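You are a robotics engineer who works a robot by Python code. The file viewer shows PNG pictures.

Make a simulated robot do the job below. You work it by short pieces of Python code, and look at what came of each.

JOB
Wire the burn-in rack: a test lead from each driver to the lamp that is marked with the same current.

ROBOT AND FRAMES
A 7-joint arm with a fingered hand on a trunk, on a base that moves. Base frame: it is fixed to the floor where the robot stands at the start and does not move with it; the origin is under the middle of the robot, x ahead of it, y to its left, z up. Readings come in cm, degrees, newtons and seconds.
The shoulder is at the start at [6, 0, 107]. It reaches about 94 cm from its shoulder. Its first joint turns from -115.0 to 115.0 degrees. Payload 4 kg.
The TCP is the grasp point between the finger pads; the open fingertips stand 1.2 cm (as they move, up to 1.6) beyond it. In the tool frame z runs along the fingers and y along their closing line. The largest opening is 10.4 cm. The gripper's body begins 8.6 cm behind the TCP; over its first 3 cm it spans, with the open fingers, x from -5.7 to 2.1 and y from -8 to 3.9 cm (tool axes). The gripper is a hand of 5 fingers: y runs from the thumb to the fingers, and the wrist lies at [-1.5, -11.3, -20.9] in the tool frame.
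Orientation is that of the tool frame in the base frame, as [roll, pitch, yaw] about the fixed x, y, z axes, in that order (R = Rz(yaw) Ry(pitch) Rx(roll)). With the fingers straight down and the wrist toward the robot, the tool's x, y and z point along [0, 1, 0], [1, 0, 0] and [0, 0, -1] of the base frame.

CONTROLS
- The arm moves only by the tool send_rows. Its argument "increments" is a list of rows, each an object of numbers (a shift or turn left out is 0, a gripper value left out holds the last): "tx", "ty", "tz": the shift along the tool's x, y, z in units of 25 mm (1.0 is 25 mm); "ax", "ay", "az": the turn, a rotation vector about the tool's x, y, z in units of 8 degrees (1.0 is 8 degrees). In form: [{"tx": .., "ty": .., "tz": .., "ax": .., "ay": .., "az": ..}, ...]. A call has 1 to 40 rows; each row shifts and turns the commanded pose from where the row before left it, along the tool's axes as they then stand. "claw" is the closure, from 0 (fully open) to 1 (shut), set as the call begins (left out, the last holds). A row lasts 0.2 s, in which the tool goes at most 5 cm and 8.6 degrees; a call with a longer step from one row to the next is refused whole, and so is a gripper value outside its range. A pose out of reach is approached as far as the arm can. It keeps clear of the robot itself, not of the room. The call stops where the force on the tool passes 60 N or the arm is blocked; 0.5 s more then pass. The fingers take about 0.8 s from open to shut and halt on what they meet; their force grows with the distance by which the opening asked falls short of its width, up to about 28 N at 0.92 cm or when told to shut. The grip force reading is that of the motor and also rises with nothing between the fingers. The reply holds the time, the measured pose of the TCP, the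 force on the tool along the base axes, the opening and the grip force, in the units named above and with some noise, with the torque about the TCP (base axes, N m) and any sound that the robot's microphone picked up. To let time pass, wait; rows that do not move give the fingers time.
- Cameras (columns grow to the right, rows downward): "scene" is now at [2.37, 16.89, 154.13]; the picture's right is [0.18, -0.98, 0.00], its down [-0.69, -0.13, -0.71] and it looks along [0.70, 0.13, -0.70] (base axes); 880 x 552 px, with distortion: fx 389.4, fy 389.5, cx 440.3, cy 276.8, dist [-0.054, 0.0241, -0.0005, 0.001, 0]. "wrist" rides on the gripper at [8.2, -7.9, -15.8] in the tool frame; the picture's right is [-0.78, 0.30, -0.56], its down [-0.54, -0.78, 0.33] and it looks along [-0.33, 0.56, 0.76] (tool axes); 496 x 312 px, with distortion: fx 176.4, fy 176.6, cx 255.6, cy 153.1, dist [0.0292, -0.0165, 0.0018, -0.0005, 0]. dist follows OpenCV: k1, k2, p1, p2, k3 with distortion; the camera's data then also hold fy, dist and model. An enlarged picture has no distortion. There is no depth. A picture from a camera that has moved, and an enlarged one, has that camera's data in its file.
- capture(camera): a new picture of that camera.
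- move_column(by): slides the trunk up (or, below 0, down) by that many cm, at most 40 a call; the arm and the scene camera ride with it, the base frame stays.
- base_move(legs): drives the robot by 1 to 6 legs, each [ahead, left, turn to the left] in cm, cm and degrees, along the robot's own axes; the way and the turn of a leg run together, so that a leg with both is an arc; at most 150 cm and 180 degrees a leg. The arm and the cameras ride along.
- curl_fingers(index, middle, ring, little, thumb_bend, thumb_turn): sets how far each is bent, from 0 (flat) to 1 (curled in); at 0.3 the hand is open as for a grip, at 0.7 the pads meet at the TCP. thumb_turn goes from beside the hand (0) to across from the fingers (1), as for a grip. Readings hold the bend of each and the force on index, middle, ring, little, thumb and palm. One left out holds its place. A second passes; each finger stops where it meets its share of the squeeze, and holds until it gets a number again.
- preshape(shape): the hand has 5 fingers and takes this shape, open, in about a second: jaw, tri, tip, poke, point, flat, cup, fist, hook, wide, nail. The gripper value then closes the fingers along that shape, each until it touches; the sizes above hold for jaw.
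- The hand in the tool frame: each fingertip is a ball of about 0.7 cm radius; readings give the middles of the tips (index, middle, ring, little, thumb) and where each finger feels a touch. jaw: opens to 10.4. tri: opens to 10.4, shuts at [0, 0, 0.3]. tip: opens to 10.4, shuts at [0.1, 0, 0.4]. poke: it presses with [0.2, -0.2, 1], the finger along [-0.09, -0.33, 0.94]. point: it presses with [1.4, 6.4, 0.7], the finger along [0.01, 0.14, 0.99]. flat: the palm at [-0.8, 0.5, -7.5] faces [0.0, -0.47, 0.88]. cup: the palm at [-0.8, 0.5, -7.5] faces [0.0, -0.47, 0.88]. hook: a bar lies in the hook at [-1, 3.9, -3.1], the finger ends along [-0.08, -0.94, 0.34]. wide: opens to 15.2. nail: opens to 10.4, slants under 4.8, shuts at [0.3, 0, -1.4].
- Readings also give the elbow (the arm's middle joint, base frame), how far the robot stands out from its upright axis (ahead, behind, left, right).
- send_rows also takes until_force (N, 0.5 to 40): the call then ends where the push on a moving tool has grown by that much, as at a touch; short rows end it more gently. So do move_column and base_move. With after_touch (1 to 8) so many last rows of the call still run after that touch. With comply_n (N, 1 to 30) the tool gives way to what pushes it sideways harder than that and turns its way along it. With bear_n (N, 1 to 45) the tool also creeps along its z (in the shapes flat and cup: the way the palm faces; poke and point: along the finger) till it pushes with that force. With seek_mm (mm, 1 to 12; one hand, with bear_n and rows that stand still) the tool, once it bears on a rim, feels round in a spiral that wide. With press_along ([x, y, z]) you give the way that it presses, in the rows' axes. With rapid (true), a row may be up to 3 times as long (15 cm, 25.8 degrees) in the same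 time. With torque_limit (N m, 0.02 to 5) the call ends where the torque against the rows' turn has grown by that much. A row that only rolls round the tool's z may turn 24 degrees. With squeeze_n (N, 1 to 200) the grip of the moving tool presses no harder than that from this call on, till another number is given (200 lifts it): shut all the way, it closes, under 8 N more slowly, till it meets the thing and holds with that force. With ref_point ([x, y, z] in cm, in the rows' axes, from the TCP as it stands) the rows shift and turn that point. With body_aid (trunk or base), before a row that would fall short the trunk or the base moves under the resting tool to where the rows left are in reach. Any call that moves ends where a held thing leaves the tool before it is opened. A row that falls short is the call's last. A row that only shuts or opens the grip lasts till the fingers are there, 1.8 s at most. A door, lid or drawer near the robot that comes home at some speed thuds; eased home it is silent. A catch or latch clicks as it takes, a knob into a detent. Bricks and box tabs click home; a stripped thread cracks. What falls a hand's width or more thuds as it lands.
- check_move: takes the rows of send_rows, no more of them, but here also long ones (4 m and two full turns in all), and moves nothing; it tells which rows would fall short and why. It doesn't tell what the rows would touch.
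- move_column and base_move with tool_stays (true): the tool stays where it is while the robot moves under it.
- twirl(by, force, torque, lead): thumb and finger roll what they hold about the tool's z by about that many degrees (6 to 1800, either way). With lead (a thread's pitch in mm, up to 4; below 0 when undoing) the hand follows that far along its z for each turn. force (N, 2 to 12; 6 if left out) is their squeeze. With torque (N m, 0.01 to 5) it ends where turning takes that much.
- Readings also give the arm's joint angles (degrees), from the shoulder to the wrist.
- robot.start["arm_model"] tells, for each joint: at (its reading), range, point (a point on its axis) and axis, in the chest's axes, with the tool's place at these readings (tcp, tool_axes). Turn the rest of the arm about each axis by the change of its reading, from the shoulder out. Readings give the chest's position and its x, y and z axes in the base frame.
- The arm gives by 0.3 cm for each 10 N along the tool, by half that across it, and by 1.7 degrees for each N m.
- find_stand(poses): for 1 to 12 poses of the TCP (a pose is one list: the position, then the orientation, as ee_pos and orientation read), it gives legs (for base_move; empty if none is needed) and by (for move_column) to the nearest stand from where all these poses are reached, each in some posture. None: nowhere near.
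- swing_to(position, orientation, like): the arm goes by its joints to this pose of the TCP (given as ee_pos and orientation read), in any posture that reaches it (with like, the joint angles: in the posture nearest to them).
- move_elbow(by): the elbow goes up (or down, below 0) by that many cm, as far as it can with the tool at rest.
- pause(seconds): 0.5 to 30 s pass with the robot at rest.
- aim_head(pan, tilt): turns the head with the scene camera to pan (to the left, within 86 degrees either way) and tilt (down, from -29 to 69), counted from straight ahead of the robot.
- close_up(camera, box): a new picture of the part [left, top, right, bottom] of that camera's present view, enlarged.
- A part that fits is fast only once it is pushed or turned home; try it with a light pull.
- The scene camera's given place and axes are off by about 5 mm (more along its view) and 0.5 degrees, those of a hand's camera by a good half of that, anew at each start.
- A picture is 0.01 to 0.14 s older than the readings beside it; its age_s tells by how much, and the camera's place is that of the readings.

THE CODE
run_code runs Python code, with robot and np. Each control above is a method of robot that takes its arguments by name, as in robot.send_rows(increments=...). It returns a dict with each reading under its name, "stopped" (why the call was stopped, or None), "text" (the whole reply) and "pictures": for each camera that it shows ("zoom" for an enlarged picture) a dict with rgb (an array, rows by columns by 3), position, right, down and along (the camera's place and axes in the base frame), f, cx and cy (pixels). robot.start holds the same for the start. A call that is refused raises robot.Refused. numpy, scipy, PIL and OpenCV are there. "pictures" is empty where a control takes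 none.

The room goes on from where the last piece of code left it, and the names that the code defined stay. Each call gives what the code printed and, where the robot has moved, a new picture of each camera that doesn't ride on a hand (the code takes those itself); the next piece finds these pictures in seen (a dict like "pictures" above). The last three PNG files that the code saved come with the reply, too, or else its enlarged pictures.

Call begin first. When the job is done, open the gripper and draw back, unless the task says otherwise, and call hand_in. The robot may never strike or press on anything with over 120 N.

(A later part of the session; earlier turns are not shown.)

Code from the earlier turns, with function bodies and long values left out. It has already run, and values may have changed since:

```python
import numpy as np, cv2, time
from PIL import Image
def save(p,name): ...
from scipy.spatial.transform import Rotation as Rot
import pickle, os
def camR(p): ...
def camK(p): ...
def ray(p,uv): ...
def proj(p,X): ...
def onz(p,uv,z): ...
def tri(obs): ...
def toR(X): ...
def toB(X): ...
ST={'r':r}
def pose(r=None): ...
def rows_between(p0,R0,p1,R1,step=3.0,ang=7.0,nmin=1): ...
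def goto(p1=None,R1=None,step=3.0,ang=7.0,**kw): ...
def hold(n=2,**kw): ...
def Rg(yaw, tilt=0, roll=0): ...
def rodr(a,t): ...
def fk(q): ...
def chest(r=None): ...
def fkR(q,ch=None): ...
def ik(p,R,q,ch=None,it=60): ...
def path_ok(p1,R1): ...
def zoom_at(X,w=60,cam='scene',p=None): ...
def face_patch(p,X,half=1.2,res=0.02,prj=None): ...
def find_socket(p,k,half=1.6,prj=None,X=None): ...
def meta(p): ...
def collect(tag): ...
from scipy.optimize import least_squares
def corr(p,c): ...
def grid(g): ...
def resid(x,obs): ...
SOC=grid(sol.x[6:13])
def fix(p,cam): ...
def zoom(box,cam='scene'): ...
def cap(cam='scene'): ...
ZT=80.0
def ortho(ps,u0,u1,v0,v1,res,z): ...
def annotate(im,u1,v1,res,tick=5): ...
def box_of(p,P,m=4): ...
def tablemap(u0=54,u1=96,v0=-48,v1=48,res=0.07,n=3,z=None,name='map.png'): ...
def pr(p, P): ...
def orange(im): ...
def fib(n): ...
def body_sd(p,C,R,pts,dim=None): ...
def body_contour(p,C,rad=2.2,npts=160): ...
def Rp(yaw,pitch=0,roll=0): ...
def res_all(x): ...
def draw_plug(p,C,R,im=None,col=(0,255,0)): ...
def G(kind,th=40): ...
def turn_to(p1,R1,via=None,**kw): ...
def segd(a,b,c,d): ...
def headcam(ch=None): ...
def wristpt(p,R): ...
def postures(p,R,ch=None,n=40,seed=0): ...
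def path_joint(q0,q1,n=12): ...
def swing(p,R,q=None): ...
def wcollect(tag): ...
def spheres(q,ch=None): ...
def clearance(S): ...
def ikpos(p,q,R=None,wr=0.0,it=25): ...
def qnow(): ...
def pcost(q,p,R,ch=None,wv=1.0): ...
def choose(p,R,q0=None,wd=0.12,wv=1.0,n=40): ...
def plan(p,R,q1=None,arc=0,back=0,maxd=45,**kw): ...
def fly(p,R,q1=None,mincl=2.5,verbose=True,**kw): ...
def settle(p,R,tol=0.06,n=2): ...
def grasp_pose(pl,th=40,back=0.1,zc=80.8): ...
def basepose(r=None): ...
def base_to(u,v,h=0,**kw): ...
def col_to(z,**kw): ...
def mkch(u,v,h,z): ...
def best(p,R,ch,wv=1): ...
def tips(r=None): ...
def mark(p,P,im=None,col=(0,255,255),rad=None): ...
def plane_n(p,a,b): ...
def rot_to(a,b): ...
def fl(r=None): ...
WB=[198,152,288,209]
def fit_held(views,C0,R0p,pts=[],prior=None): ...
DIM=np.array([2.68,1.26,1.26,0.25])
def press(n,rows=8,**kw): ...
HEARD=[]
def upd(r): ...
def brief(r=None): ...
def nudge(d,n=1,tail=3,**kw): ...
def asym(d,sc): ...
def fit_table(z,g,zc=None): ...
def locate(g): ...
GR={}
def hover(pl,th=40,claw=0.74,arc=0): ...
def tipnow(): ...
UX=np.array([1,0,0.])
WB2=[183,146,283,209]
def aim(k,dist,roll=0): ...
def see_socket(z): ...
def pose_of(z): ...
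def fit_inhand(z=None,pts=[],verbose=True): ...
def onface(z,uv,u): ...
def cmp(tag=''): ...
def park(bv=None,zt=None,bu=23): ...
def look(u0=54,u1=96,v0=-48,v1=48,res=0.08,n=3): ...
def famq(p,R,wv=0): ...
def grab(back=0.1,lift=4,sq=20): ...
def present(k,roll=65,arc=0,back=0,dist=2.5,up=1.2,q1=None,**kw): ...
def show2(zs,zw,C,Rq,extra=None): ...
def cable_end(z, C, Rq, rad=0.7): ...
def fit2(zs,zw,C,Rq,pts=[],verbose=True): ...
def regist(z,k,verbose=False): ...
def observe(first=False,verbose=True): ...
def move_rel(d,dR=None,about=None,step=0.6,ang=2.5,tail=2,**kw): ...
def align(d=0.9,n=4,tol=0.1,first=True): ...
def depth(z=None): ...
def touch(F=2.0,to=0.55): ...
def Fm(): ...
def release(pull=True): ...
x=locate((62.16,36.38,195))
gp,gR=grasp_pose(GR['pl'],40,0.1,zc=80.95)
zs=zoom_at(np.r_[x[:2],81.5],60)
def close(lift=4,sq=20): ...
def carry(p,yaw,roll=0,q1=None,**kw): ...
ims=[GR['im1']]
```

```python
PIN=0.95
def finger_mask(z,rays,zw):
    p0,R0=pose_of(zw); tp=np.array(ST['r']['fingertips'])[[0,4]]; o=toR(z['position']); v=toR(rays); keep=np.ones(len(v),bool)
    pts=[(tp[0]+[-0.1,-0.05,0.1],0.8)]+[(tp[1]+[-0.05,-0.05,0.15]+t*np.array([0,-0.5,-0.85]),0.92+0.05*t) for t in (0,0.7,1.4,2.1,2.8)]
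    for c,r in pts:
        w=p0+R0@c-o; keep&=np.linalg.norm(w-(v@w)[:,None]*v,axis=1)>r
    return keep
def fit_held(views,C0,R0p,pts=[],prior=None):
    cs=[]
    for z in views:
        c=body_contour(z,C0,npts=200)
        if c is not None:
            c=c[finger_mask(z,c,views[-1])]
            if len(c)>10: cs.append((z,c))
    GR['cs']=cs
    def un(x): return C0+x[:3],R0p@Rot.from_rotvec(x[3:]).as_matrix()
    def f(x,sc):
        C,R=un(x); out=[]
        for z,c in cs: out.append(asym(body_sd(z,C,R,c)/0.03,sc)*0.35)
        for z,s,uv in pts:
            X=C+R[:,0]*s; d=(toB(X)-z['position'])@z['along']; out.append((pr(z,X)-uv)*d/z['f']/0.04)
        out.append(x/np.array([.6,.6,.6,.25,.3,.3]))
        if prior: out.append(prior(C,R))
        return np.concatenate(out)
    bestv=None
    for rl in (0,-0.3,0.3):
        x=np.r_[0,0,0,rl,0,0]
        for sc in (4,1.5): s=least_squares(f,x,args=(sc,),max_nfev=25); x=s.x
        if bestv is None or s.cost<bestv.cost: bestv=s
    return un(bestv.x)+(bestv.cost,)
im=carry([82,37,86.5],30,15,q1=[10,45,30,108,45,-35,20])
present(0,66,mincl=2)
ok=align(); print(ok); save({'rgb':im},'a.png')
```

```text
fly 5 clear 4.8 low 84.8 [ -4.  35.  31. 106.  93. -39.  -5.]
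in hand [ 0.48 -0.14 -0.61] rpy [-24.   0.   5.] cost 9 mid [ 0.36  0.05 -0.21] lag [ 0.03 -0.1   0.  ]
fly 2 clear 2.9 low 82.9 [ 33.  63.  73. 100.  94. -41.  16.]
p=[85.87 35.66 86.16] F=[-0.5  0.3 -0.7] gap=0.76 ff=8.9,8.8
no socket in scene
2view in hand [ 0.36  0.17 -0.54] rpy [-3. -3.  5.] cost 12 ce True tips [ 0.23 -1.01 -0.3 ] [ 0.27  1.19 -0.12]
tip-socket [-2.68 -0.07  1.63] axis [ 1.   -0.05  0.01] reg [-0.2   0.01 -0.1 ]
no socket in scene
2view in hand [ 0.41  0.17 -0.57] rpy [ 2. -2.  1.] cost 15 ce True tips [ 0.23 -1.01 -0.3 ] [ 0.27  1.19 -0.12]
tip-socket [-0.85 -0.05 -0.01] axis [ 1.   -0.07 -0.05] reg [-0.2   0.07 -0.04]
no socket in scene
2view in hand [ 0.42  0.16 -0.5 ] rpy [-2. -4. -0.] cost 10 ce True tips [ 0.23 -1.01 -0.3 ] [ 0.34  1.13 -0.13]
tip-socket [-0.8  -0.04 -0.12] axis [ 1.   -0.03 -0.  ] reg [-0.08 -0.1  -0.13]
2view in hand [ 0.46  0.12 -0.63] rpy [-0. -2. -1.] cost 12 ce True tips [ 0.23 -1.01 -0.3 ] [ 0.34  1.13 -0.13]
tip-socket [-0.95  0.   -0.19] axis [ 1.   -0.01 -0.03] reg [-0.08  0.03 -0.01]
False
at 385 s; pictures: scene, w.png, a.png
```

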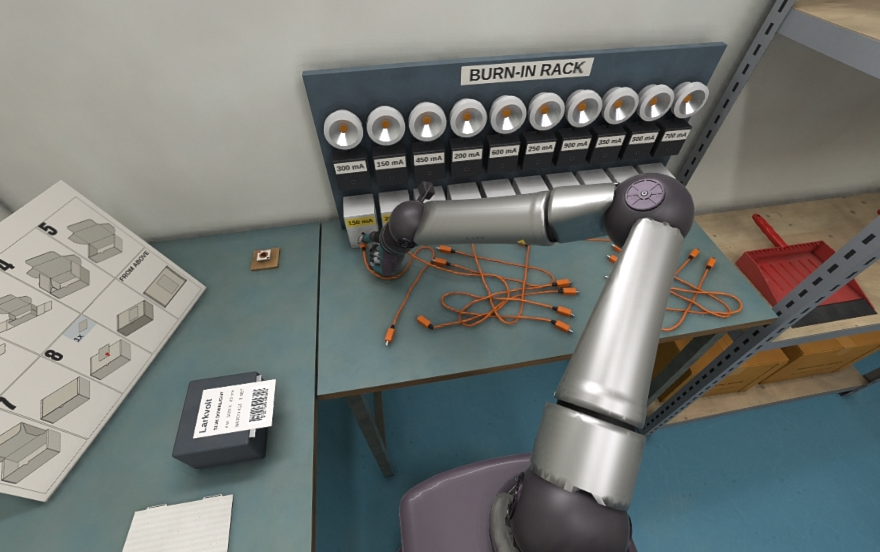

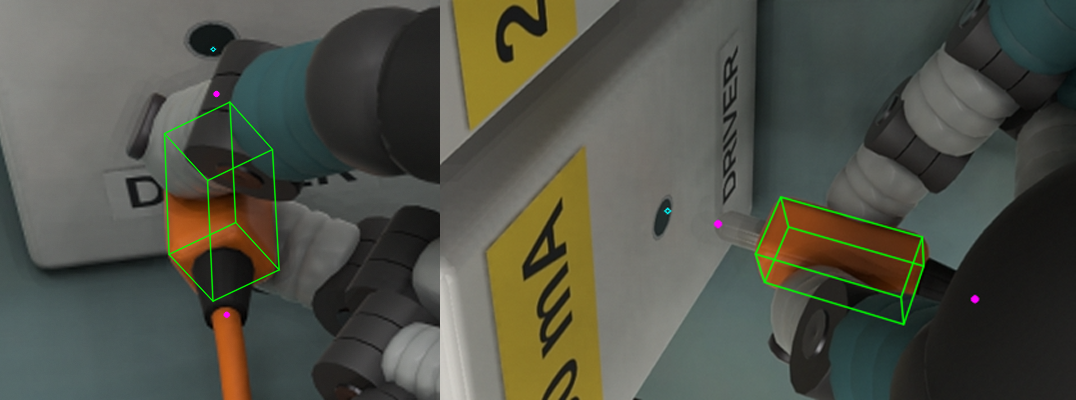

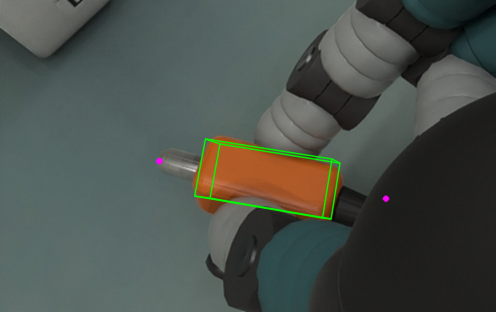

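```python
nudge([0,0,0.16],tail=2); T,a=observe(); im=GR['ima']
if np.abs((T-SOC[0])[1:]).max()<0.13:
    touch(); im=np.hstack([im,cv2.resize(GR['imt'],None,fx=400/312,fy=400/312)[:400,100:550]])
save({'rgb':im},'w.png')
```

```text
no socket in scene
2view in hand [ 0.42  0.16 -0.52] rpy [-1. -4.  0.] cost 11 ce True tips [ 0.23 -1.01 -0.3 ] [ 0.34  1.13 -0.13]
tip-socket [-0.98 -0.11  0.13] axis [ 1.   -0.03  0.  ] reg [-0.14  0.03 -0.04]
at 386 s; pictures: scene, w.png
```

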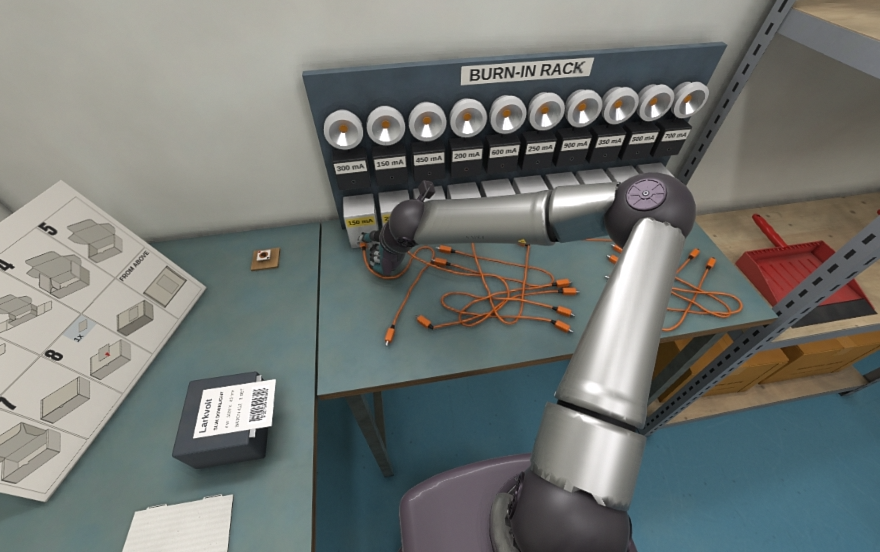

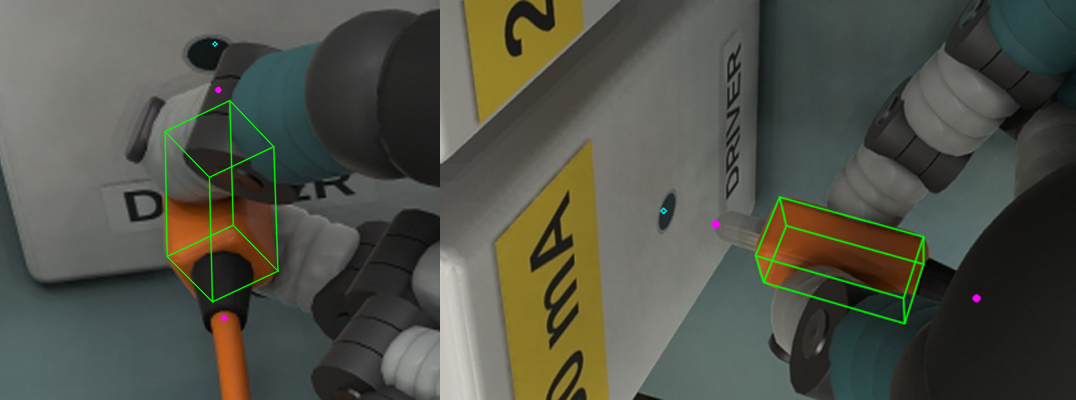

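```python
def regist(z,k,verbose=False):
    f=find_socket(z,k,1.0)
    if f is None or (z['cam']=='scene' and f[1]<(0.95 if k<10 else 0.75)):
        d=GR.get('reg_'+z['cam'],(None,np.zeros(3))); d=d[1] if d[0]==k else np.zeros(3)
    else:
        v=toR(ray(z,f[0])[0]); o=toR(z['position']); S=SOC[k]; d=S-(o+v*((S-o)@v)); GR['reg_'+z['cam']]=(k,d)
    q=dict(z); q['position']=z['position']+toB(d); return q,d
GR.pop('reg_scene',None)
def state_now():
    # two-view pose of the plug while its pin may hide the socket (keeps the last registration)
    k=GR['k']; zw=zoom(WB2,'wrist'); zw['position']=zw['position']+toB(GR.get('reg_wrist',(k,np.zeros(3)))[1])
    p0,R0=pose_of(zw); C=p0+R0@GR['C_t']; Rq=R0@GR['Rq_t']; zs=zoom_at(C+[0.5,0,0],50)
    C,Rq=fit2(zs,zw,C,Rq,verbose=False); T=C+Rq[:,0]*(DIM[0]/2+PIN)
    GR['imn']=np.hstack([show2(zs,zw,C,Rq)[:,:440],cv2.resize(zw['rgb'],None,fx=400/312,fy=400/312)[:400,120:560]])
    print('  now tip',T-SOC[k],'body',C-SOC[k],'axis',Rq[:,0],brief()); return T-SOC[k],C-SOC[k],Rq[:,0]
nudge([0,0.06,-0.08],tail=1); touch(); state_now(); save({'rgb':GR['imn']},'w.png')
```

```text
touch depth -0.01 stopped p=[88.57 35.65 84.65] F=[-1.6 -0.2  0. ] gap=0.77 ff=8.3,8.4
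  now tip [ 0.06 -0.05  0.41] body [-2.21  0.06  0.15] axis [ 0.99 -0.05  0.11] p=[88.57 35.65 84.65] F=[-1.6 -0.2  0. ] gap=0.77 ff=8.3,8.4
at 390 s; pictures: scene, w.png
```

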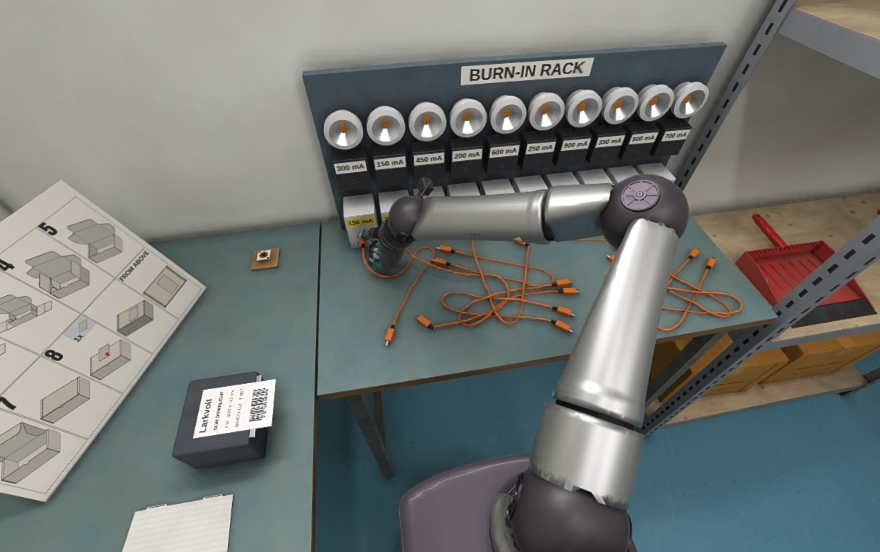

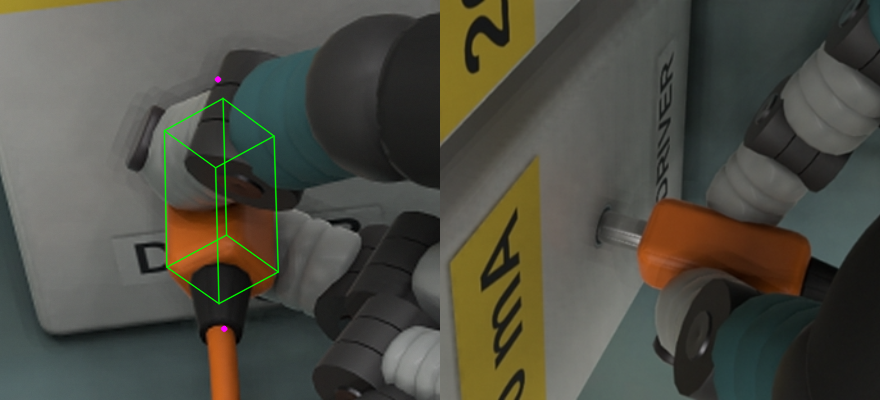

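```python
def push(seq=((5,5,0.0),(10,8,0.15),(14,10,0.1),(16,8,0.0))):
    n0=len(HEARD); ims=[]
    for F,n,ff in seq:
        p,R=pose(); lat=R[:,2]*[0,1,1]; lat/=np.linalg.norm(lat); t=R.T@(lat*ff/n)/2.5
        r=upd(robot.send_rows(increments=[dict(tx=float(t[0]),ty=float(t[1]),tz=float(t[2]))]*n+[{'tx':0}]*2,bear_n=F,press_along=(R.T@UX).tolist()))
        dp=depth(); print(F,'depth %.2f'%dp,brief()); ims.append(GR['imt'][:,100:450])
        if len(HEARD)>n0 or r['stopped'] or dp>1.6: break
    GR['imp']=np.hstack(ims); save({'rgb':GR['imp']},'p.png')
    return any('snap' in str(h[1]) for h in HEARD[n0:])
if push():
    release(); park(); ps=look(54,96,-15,48,0.07,2)
```

```text
5 depth 0.37 p=[88.75 35.51 84.72] F=[-2.8 -0.7  0.4] gap=0.71 ff=19.1,19.8
10 depth 0.49 p=[89.11 35.55 84.5 ] F=[-10.1  -1.6   1.4] gap=0.72 ff=19.3,20.6
14 depth 0.65 p=[89.14 35.69 84.57] F=[-14.   -3.3   2.3] gap=0.82 ff=19.9,20.8
HEARD 399.5 snap
16 depth 1.06 p=[89.5  35.73 84.56] F=[-13.7  -3.3   3.2] gap=0.82 ff=19.2,21.5
pull p=[89.14 35.76 84.7 ] F=[3.9 1.  0.9] gap=0.81 ff=16.7,17.9 depth 0.52
p=[85.79 33.6  89.49] F=[-0.6 -0.6  0.1] gap=2.5 ff=0.0,0.1
at 414 s; pictures: scene, p.png, w.png, map.png
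```

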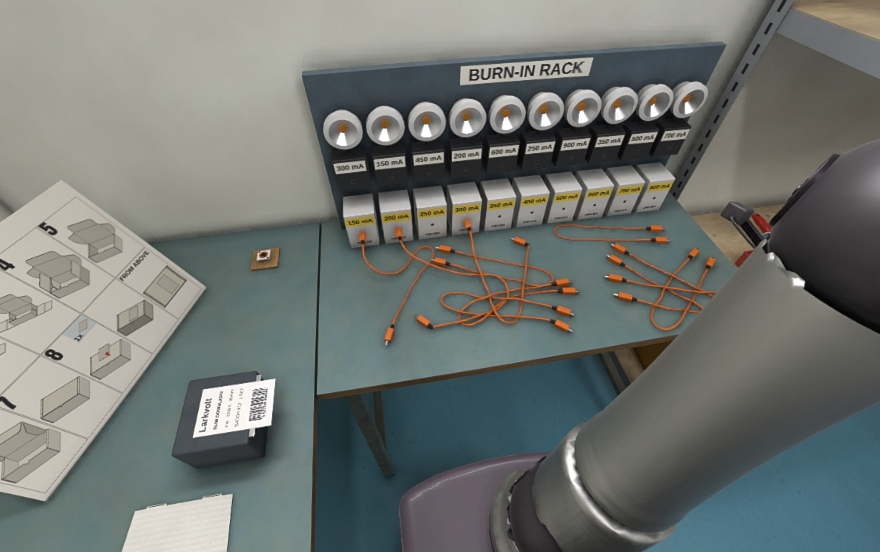

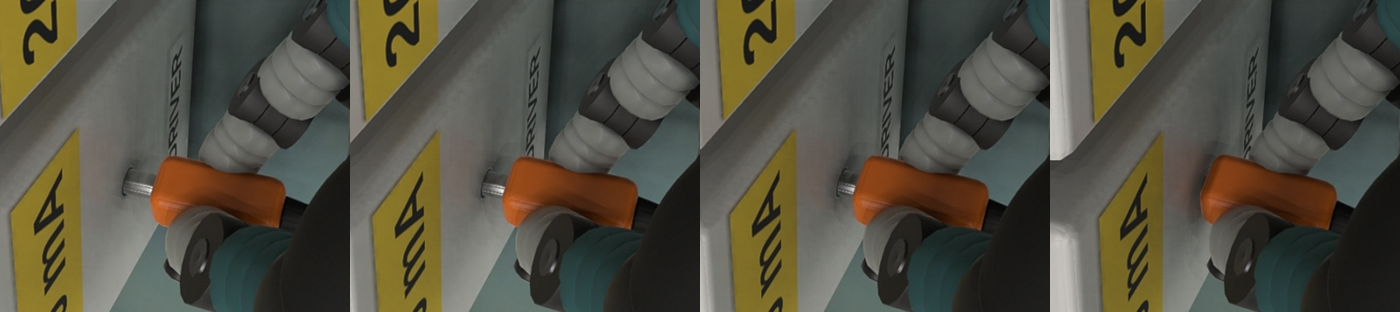

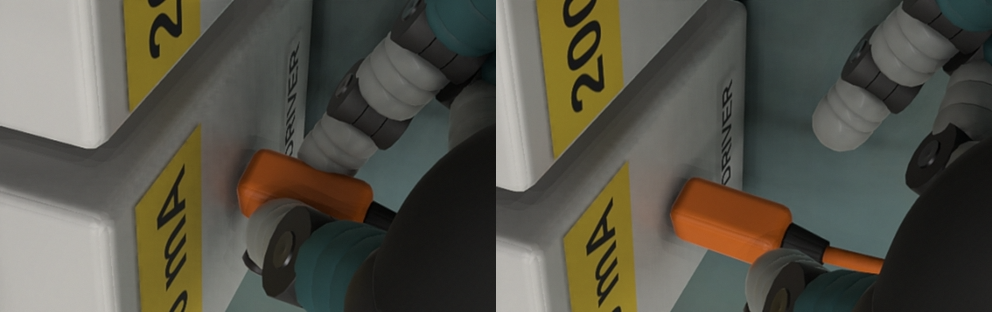

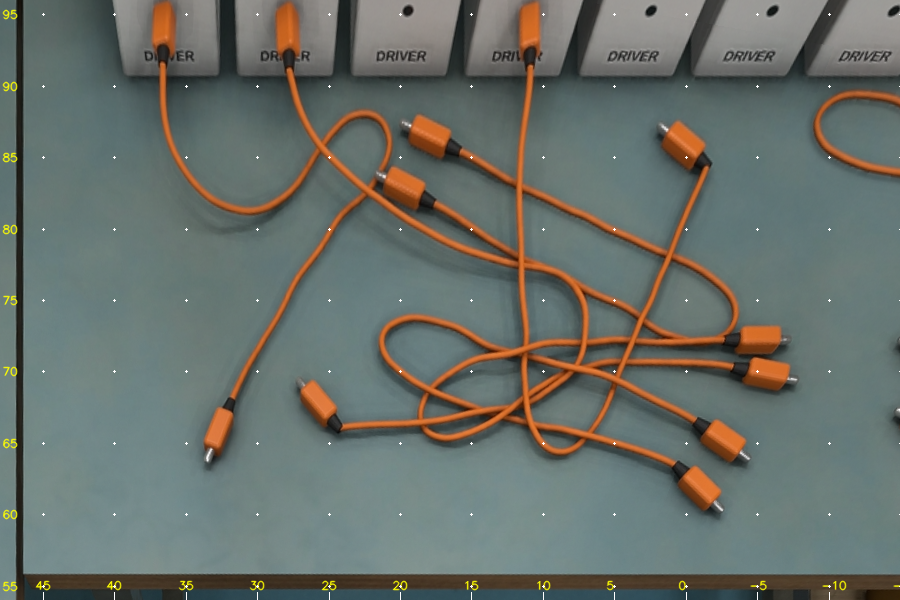

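```python
def hover(pl,th=40,claw=0.76,arc=0,q1=None):
    pl=np.array(pl,float); hold(4,claw=claw)
    gp,gR=grasp_pose(pl,th,zc=80.95); hp=gp+[0,0,9]
    if hp[0]>83: hp[0]=83
    fly(hp,gR,famq(hp,gR) if q1 is None else q1,arc=arc)
    goto(gp+[0,0,5.5],gR,step=1.5); goto(gp+[0,0,1.8],gR,step=1.2); hold(1)
    z=zoom_at(np.array([pl[0],pl[1],80.9]),90,'wrist'); x,qy=fit_table(z,pl,ZT+0.8)
    print('wrist fit',x,round(qy,2),'d',x-pl,np.round(qnow()))
    good=qy>0.45 and np.linalg.norm(x[:2]-pl[:2])<1
    GR.update(th=th,pl=(x+pl)/2 if good else pl); GR['im0']=draw_plug(z,np.r_[x[:2],80.8],Rp(x[2]))
    if not good: save({'rgb':GR['im0']},'w.png'); raise Exception('plug not where expected')
def grab(back=0.1,lift=4,sq=20):
    pl=GR['pl']; gp,gR=grasp_pose(pl,GR['th'],back,zc=80.95)
    goto(gp+[0,0,0.55],gR,step=0.8,ang=3); hold(1); z=zoom(WB,'wrist'); e=gp+[0,0,0.55]-(pose_of(z)[0]+pose()[0])/2; e[2]=0
    if np.linalg.norm(e)>0.08: nudge(e,tail=1)
    r=nudge([0,0,-1.2],n=10,tail=0,until_force=3); r=hold(2); print('touch',brief())
    if pose()[0][2]>gp[2]+0.3: GR['im1']=zoom(WB,'wrist')['rgb']; save({'rgb':np.hstack([GR['im0'],GR['im1']])},'w.png'); raise Exception('touched high')
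    close(lift,sq); save({'rgb':np.hstack([GR['im0'],GR['im1']])},'g.png')
def place(u,v,yaw,zc=86.5,q1=None,**kw):
    gp,gR=grasp_pose((u,v,yaw),GR['th'],0.1,zc=zc); fly(gp,gR,famq(gp,gR) if q1 is None else q1,maxd=30,**kw)
    nudge([0,0,82.2-zc],n=5,tail=0); nudge([0,0,-1.6],n=10,tail=0,until_force=2); hold(1); print('placed',brief())
    hold(4,claw=0.76); im=zoom(WB,'wrist')['rgb']; nudge([0,0,7],n=6,tail=1); return im
upd(robot.aim_head(pan=-8,tilt=50))
x=locate((82.8,19.8,62)); hover(x,th=33,claw=0.79); grab()
```

```text
locate [82.78 19.76 62.87] 0.96
fly 3 clear 6.1 low 88.9 [ 60.  54.  78. 113.  73. -34. -66.]
wrist fit [82.7  19.66 62.23] 0.66 d [-0.09 -0.1  -0.64] [ 56.  62.  70. 114.  53. -35. -53.]
touch p=[82.69 19.45 81.3 ] F=[-0.7  0.7  1.2] gap=2.26 ff=0.0,1.3
closed p=[82.66 19.41 81.3 ] F=[-0.1  0.4  1.4] gap=0.63 ff=8.9,10.1
in hand [ 0.41  0.22 -0.57] rpy [-3.  0.  2.] cost 36 mid [ 0.29  0.16 -0.2 ] lag [-0.02 -0.1  -0.02]
at 434 s; pictures: scene, g.png
```

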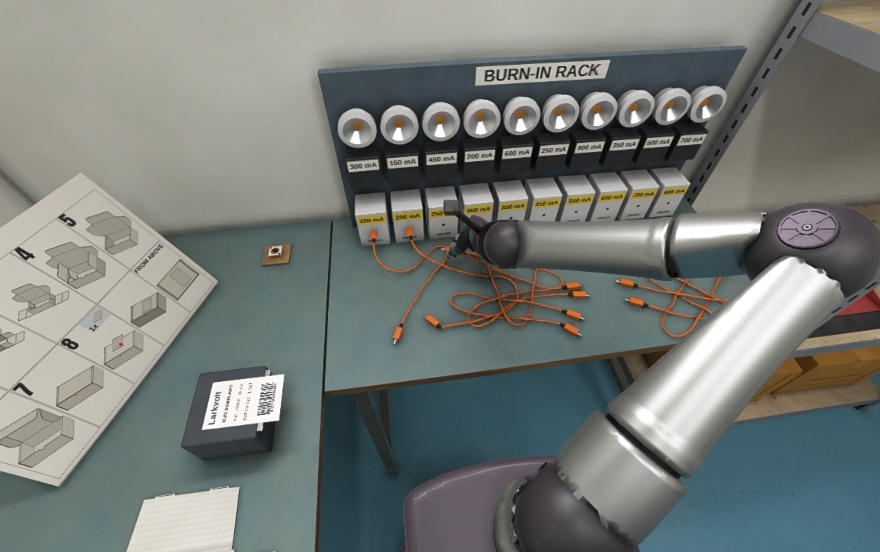

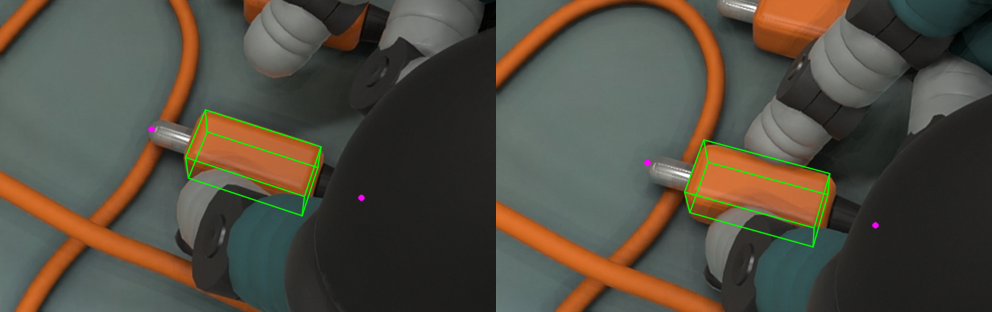

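```python
im=place(63,19,105); park(); ps=look(54,96,-15,48,0.07,2); save({'rgb':im},'w.png')
```

```text
fly 6 clear 3.9 low 83.9 [  55.   21.   34.  130. -114.  -38.   95.]
placed p=[63.2  18.52 81.22] F=[-0.1  1.   1. ] gap=0.44 ff=9.6,9.4
at 459 s; pictures: scene, map.png, w.png
```

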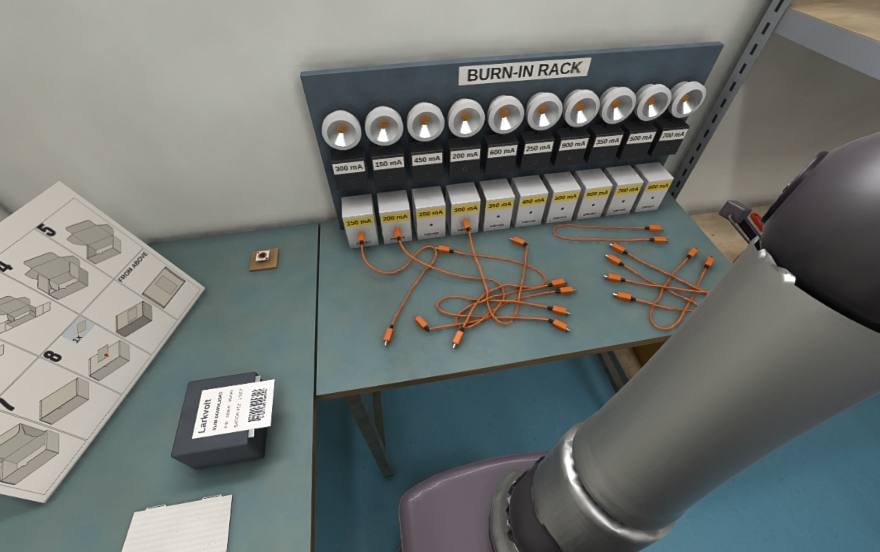

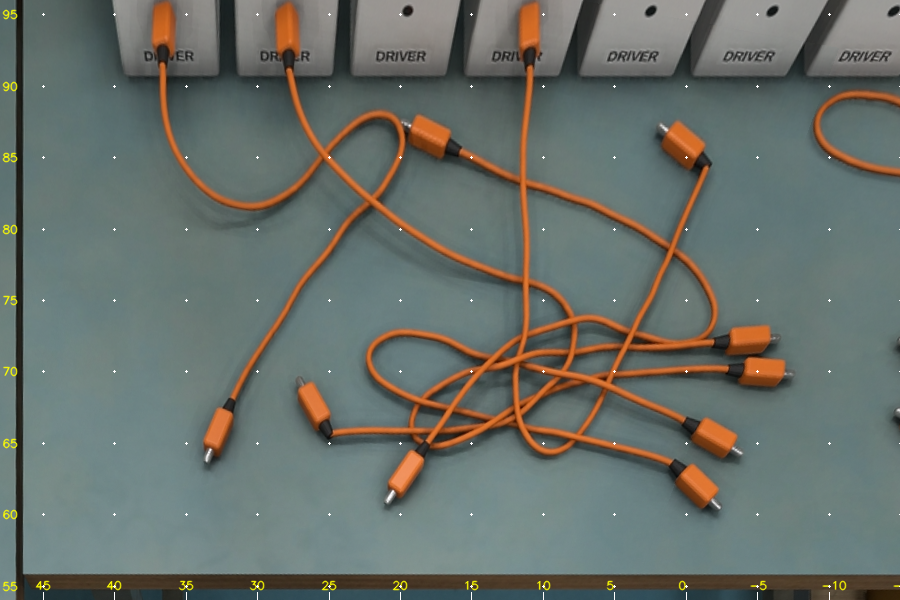

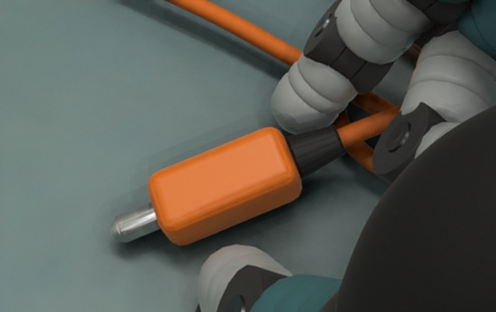

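```python
x=locate((86.4,18,64)); pl=np.array([x[0],x[1],x[2]-6]); GR['th']=0
gp,gR=grasp_pose(pl,0,zc=80.95); hold(4,claw=0.8)
hp=gp+[-3,0,11]; fly(hp,gR,famq(hp,gR)); goto(gp+[-1.2,0,7],gR,step=1.2)
r=goto(gp+[-0.2,0,2],gR,step=0.5,until_force=3); hold(1); print(brief(),qnow())
z=zoom_at(np.array([pl[0],pl[1],81.5]),130,'wrist'); xw,qy=fit_table(z,x,ZT+0.8); print(xw,qy)
save({'rgb':draw_plug(z,np.r_[xw[:2],80.8],Rp(xw[2]))},'w.png'); save(zoom_at(np.array([87,17,84.]),90),'a.png')
```

```text
locate [86.38 17.97 64.22] 0.97
fly 3 clear 6.4 low 90.9 [ 14.  28.  30.  97. 121. -44. -99.]
p=[86.21 17.8  83.51] F=[-0.4 -0.1  0.2] gap=2.29 ff=0.1,0.0 [ 10.   39.5  24.9  95.1 107.2 -38.7 -86.2]
[86.48 18.06 64.55] 0.5375
at 470 s; pictures: scene, w.png, a.png
```

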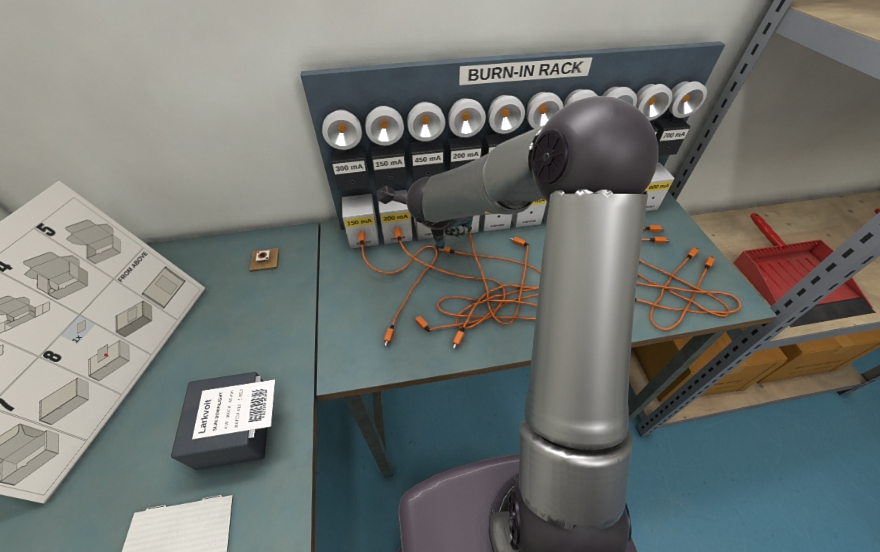

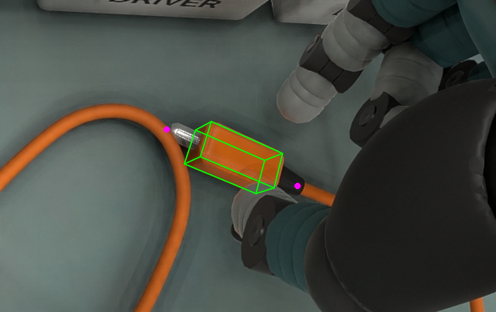

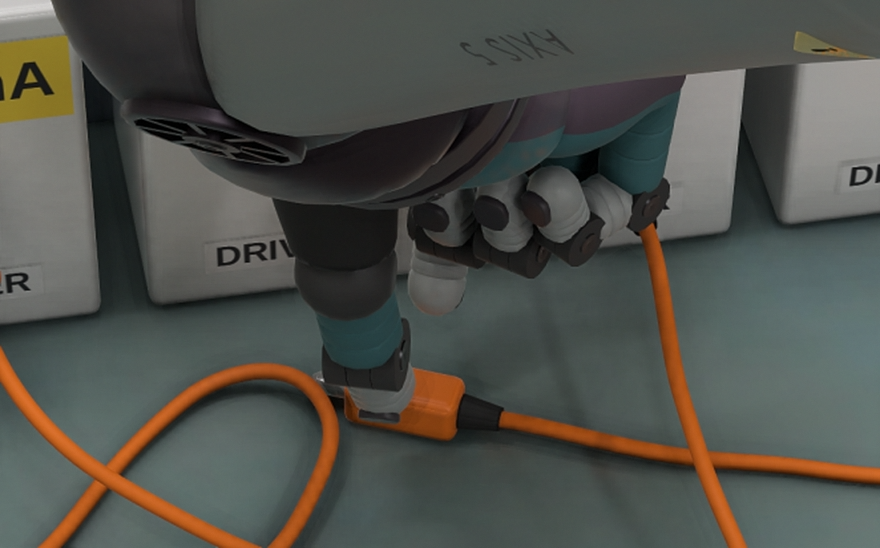

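```python
GR['pl']=np.array([86.4,18.0,pl[2]]); GR['im0']=z['rgb']
goto(gp+[0,0,0.55],gR,step=0.3,until_force=3); print(brief())
grab(lift=0); nudge([-1.0,-0.4,0.8],n=3,tail=0); nudge([-2,0,3.5],n=5,tail=1); print(brief())
im=place(76.3,22.3,85,zc=85.5); park(); ps=look(54,96,-15,48,0.07,2)
```

```text
p=[86.33 17.77 81.72] F=[-0.4 -1.   0.5] gap=2.29 ff=0.0,0.1
touch p=[86.5  17.83 81.15] F=[-0.1 -0.1  0. ] gap=2.12 ff=0.4,0.1
closed p=[86.51 17.84 81.14] F=[ 0.1 -0.3  0.5] gap=1.18 ff=17.0,17.1
in hand [ 0.31  0.06 -0.59] rpy [3. 0. 5.] cost 7 mid [ 0.05 -0.02 -0.24] lag [-0.01  0.01 -0.  ]
p=[83.54 17.42 85.45] F=[0.6 0.3 0.3] gap=1.18 ff=17.1,17.1
fly 2 clear 3.8 low 83.8 [ 42.  39.  65. 116.  88. -39. -95.]
placed p=[76.33 22.05 81.23] F=[0.1 0.2 0.4] gap=1.18 ff=18.0,17.8
at 501 s; pictures: scene, g.png, map.png
```

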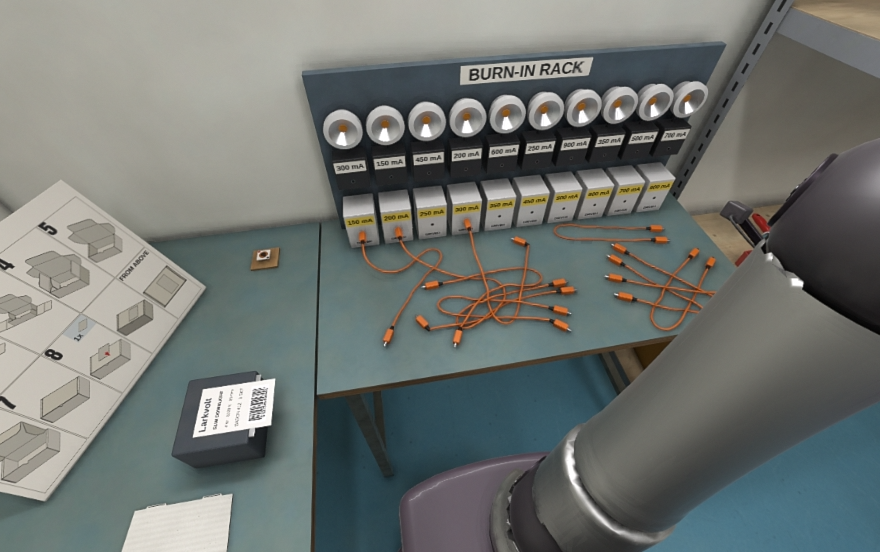

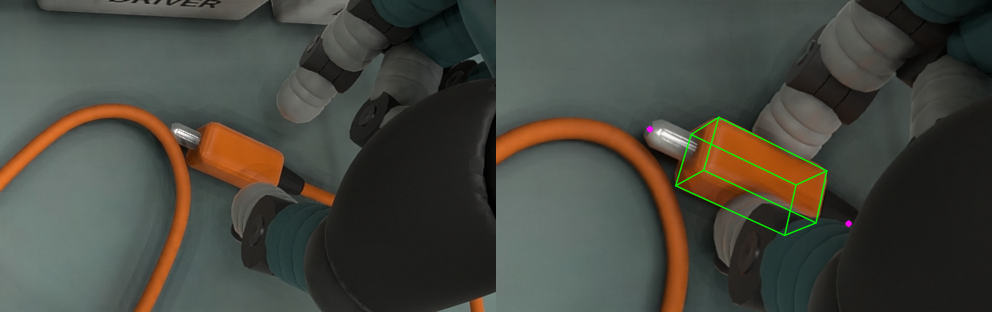

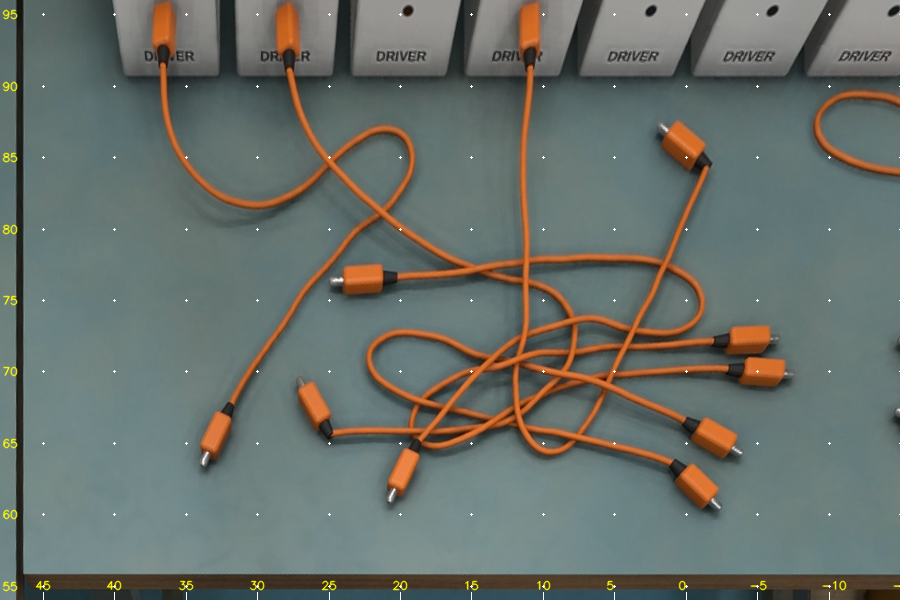

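```python
def tipsp(): return np.array(ST['r']['fingertips'])[[0,4]]@G('n',GR['th']).T
def grab(back=0.1,lift=4,sq=20,pre=0.35):
    pl=GR['pl']; gp,gR=grasp_pose(pl,GR['th'],back,zc=80.95)
    goto(gp+[0,0,0.55],gR,step=0.8,ang=3); hold(1); z=zoom(WB,'wrist'); e=gp+[0,0,0.55]-(pose_of(z)[0]+pose()[0])/2; e[2]=0
    if np.linalg.norm(e)>0.08: nudge(e,tail=1)
    r=nudge([0,0,-1.2],n=10,tail=0,until_force=3); r=hold(2); print('touch',brief())
    if pose()[0][2]>gp[2]+0.3: GR['im1']=zoom(WB,'wrist')['rgb']; save({'rgb':np.hstack([GR['im0'],GR['im1']])},'w.png'); raise Exception('touched high')
    if pre: nudge([0,0,-pre],n=3,tail=2); print('pre',brief(),tipsp().ravel())
    close(0,sq); print(tipsp().ravel())
    if lift:
        nudge([0,0,lift+pre],n=int(np.ceil(lift/0.7)),tail=2); z,C,Rq=fit_inhand(zoom(WB,'wrist')); print('lifted',brief(),tipsp().ravel())
        save({'rgb':np.hstack([GR['im0'],GR['im1'],draw_plug(z,C,Rq)])},'g.png')
x=locate((76.5,22.6,93)); hover(x,th=36); grab()
```

```text
locate [76.4  22.62 93.93] 1.0
fly 3 clear 8.9 low 88.9 [  12.   24.    0.  113. -100.  -38.  112.]
wrist fit [76.23 22.49 93.38] 0.66 d [-0.17 -0.12 -0.55] [ 15.  34.   3. 114. -87. -37.  94.]
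touch p=[76.54 22.37 81.18] F=[-0.3 -0.2  0.5] gap=2.68 ff=0.0,0.5
pre p=[76.65 22.26 81.14] F=[-0.1 -0.9  9.5] gap=2.37 ff=6.0,2.8 [ 0.21 -1.73 -0.27  0.3   2.09 -0.2 ]
closed p=[76.6  22.35 81.18] F=[ 0.1 -0.2  8.4] gap=0.43 ff=26.5,24.4
in hand [ 0.38  0.29 -0.59] rpy [-0.  0.  4.] cost 4 mid [ 0.26  0.2  -0.25] lag [-0.04 -0.1   0.06]
[ 0.32 -0.85 -0.35  0.21  1.26 -0.15]
in hand [ 0.37  0.3  -0.61] rpy [-4.  0.  4.] cost 5 mid [ 0.31  0.26 -0.28] lag [ 0.03 -0.07  0.14]
lifted p=[76.49 22.36 85.16] F=[-0.  -0.2 -0.6] gap=0.49 ff=9.4,9.4 [ 0.38 -0.85 -0.38  0.24  1.37 -0.19]
at 519 s; pictures: scene, g.png
```

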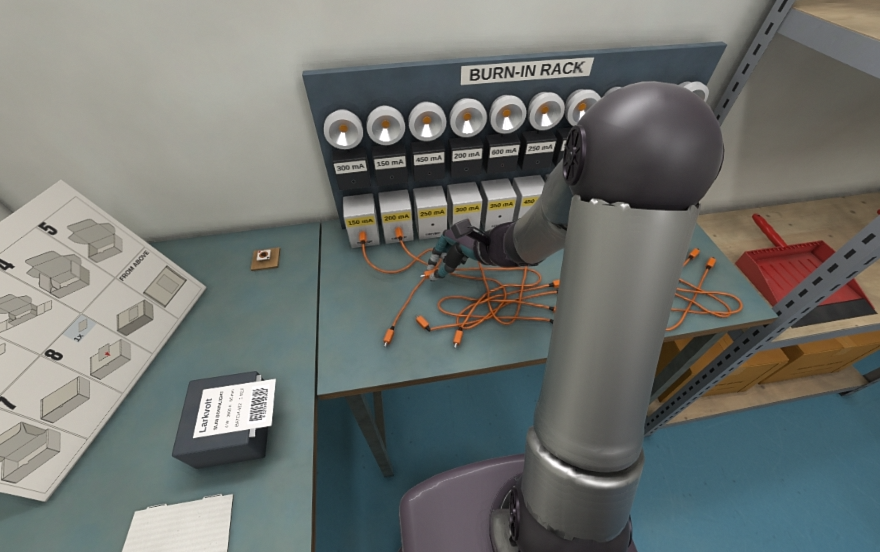

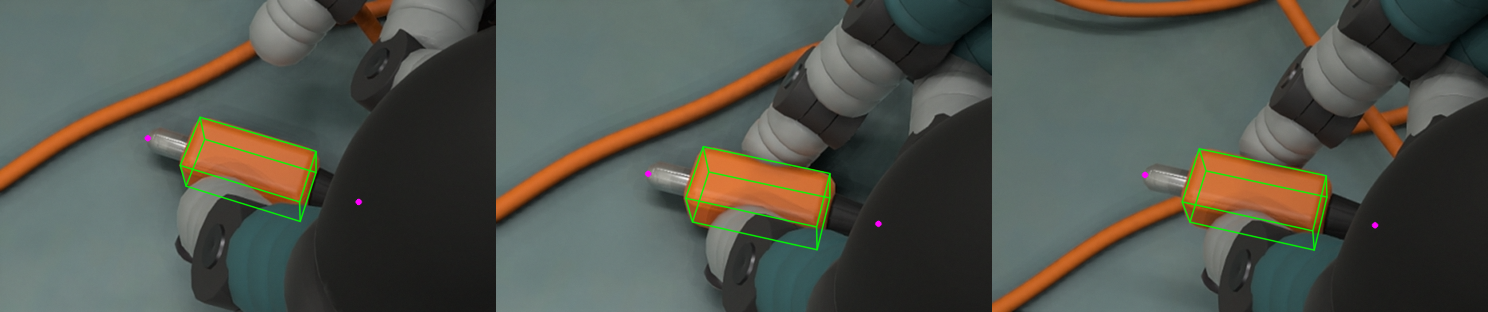

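```python
def orange(im):
    f=cv2.GaussianBlur(np.asarray(im).astype(np.float32),(0,0),0.8)
    return ((f[...,0]-f[...,2])>0.42*(f[...,0]+8))&(f[...,0]>1.35*f[...,1])&(f[...,0]>38)
def approach(tol=0.1):
    ok=align(tol=tol); im=GR['ima']
    if ok:
        touch(); im=np.hstack([im,cv2.resize(GR['imt'],None,fx=400/312,fy=400/312)[:400,120:560]])
    save({'rgb':im},'w.png'); return ok
im=carry([80,21.5,86.8],45,15)
present(2,57,mincl=2); print(approach())
```

```text
fly 2 clear 4.2 low 84.2 [ 10.  24.  13. 116. -65.   4. 126.]
in hand [ 0.48  0.32 -0.6 ] rpy [ 7. -0.  5.] cost 10 mid [ 0.29  0.21 -0.26] lag [ 0.15  0.06 -0.08]
fly 6 clear 3.3 low 83.3 [ 48.  53.  63. 101. 120. -36. -21.]
p=[85.81 19.51 85.82] F=[-0.6 -0.5 -0.1] gap=0.44 ff=9.6,9.4
2view in hand [ 0.42  0.35 -0.56] rpy [ 0. -0.  2.] cost 18 ce True tips [ 0.43 -0.92 -0.38] [ 0.27  1.43 -0.27]
tip-socket [-2.57 -0.16  1.25] axis [ 1.   -0.03 -0.03] reg [-0.09 -0.01 -0.05]
2view in hand [ 0.46  0.26 -0.71] rpy [6. 2. 2.] cost 21 ce True tips [ 0.43 -0.92 -0.38] [ 0.27  1.43 -0.27]
tip-socket [-0.97  0.05 -0.19] axis [ 1.    0.01 -0.06] reg [-0.15  0.02 -0.05]
2view in hand [ 0.42  0.26 -0.72] rpy [5. 2. 4.] cost 25 ce True tips [ 0.43 -0.92 -0.38] [ 0.27  1.43 -0.27]
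tip-socket [-0.94 -0.02  0.1 ] axis [ 1.    0.02 -0.03] reg [-0.05 -0.11 -0.09]
2view in hand [ 0.37  0.3  -0.63] rpy [3. 1. 5.] cost 15 ce True tips [ 0.43 -0.92 -0.38] [ 0.13  1.41 -0.23]
tip-socket [-0.86 -0.03  0.11] axis [1.   0.02 0.01] reg [-0.15 -0.01 -0.06]
touch depth 0.12 stopped p=[88.64 19.57 84.71] F=[-0.7 -0.8 -0.2] gap=0.56 ff=10.1,9.5
True
at 538 s; pictures: scene, w.png
```

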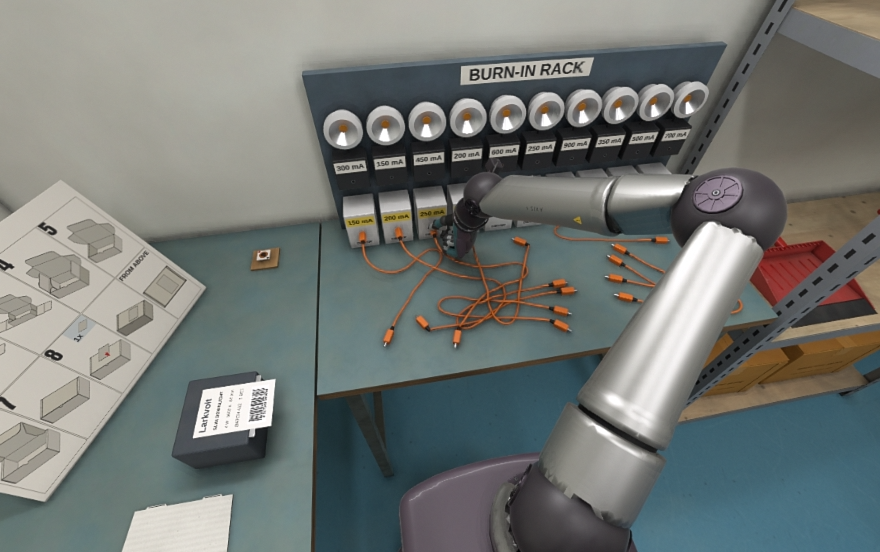

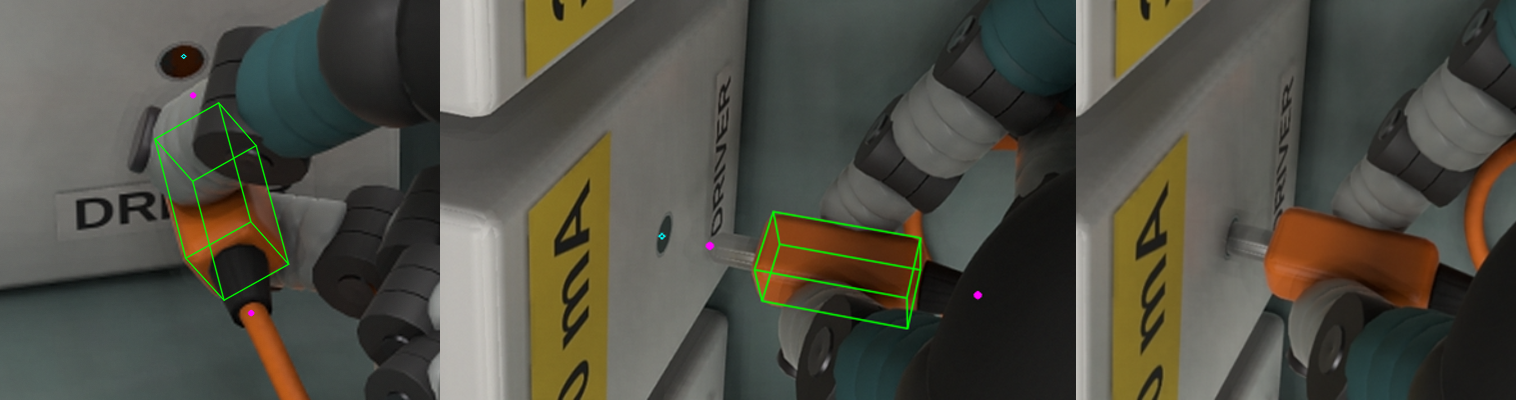

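```python
def finish(v0=-15,v1=48,bv=None):
    if push():
        release(); im=np.array(Image.open('w.png'))[:,:,:3]
        save({'rgb':np.hstack([GR['imp'][:,-350:],im[:,600:950]])},'p.png'); os.remove('w.png')
        park(bv); look(54,96,v0,v1,0.075,2); return True
    return False
print(finish())
```

```text
5 depth 0.11 p=[88.7  19.59 84.72] F=[-2.8 -0.7 -0.3] gap=0.35 ff=20.7,19.9
10 depth 0.62 p=[89.03 19.65 84.59] F=[-9.9 -2.3  0.7] gap=0.44 ff=21.6,21.4
14 depth 0.62 p=[89.11 19.6  84.59] F=[-13.4  -3.4   3. ] gap=0.38 ff=20.0,21.1
16 depth 0.63 p=[89.11 19.62 84.58] F=[-15.4  -3.2   3. ] gap=0.39 ff=19.9,21.4
False
at 546 s; pictures: scene, p.png
```

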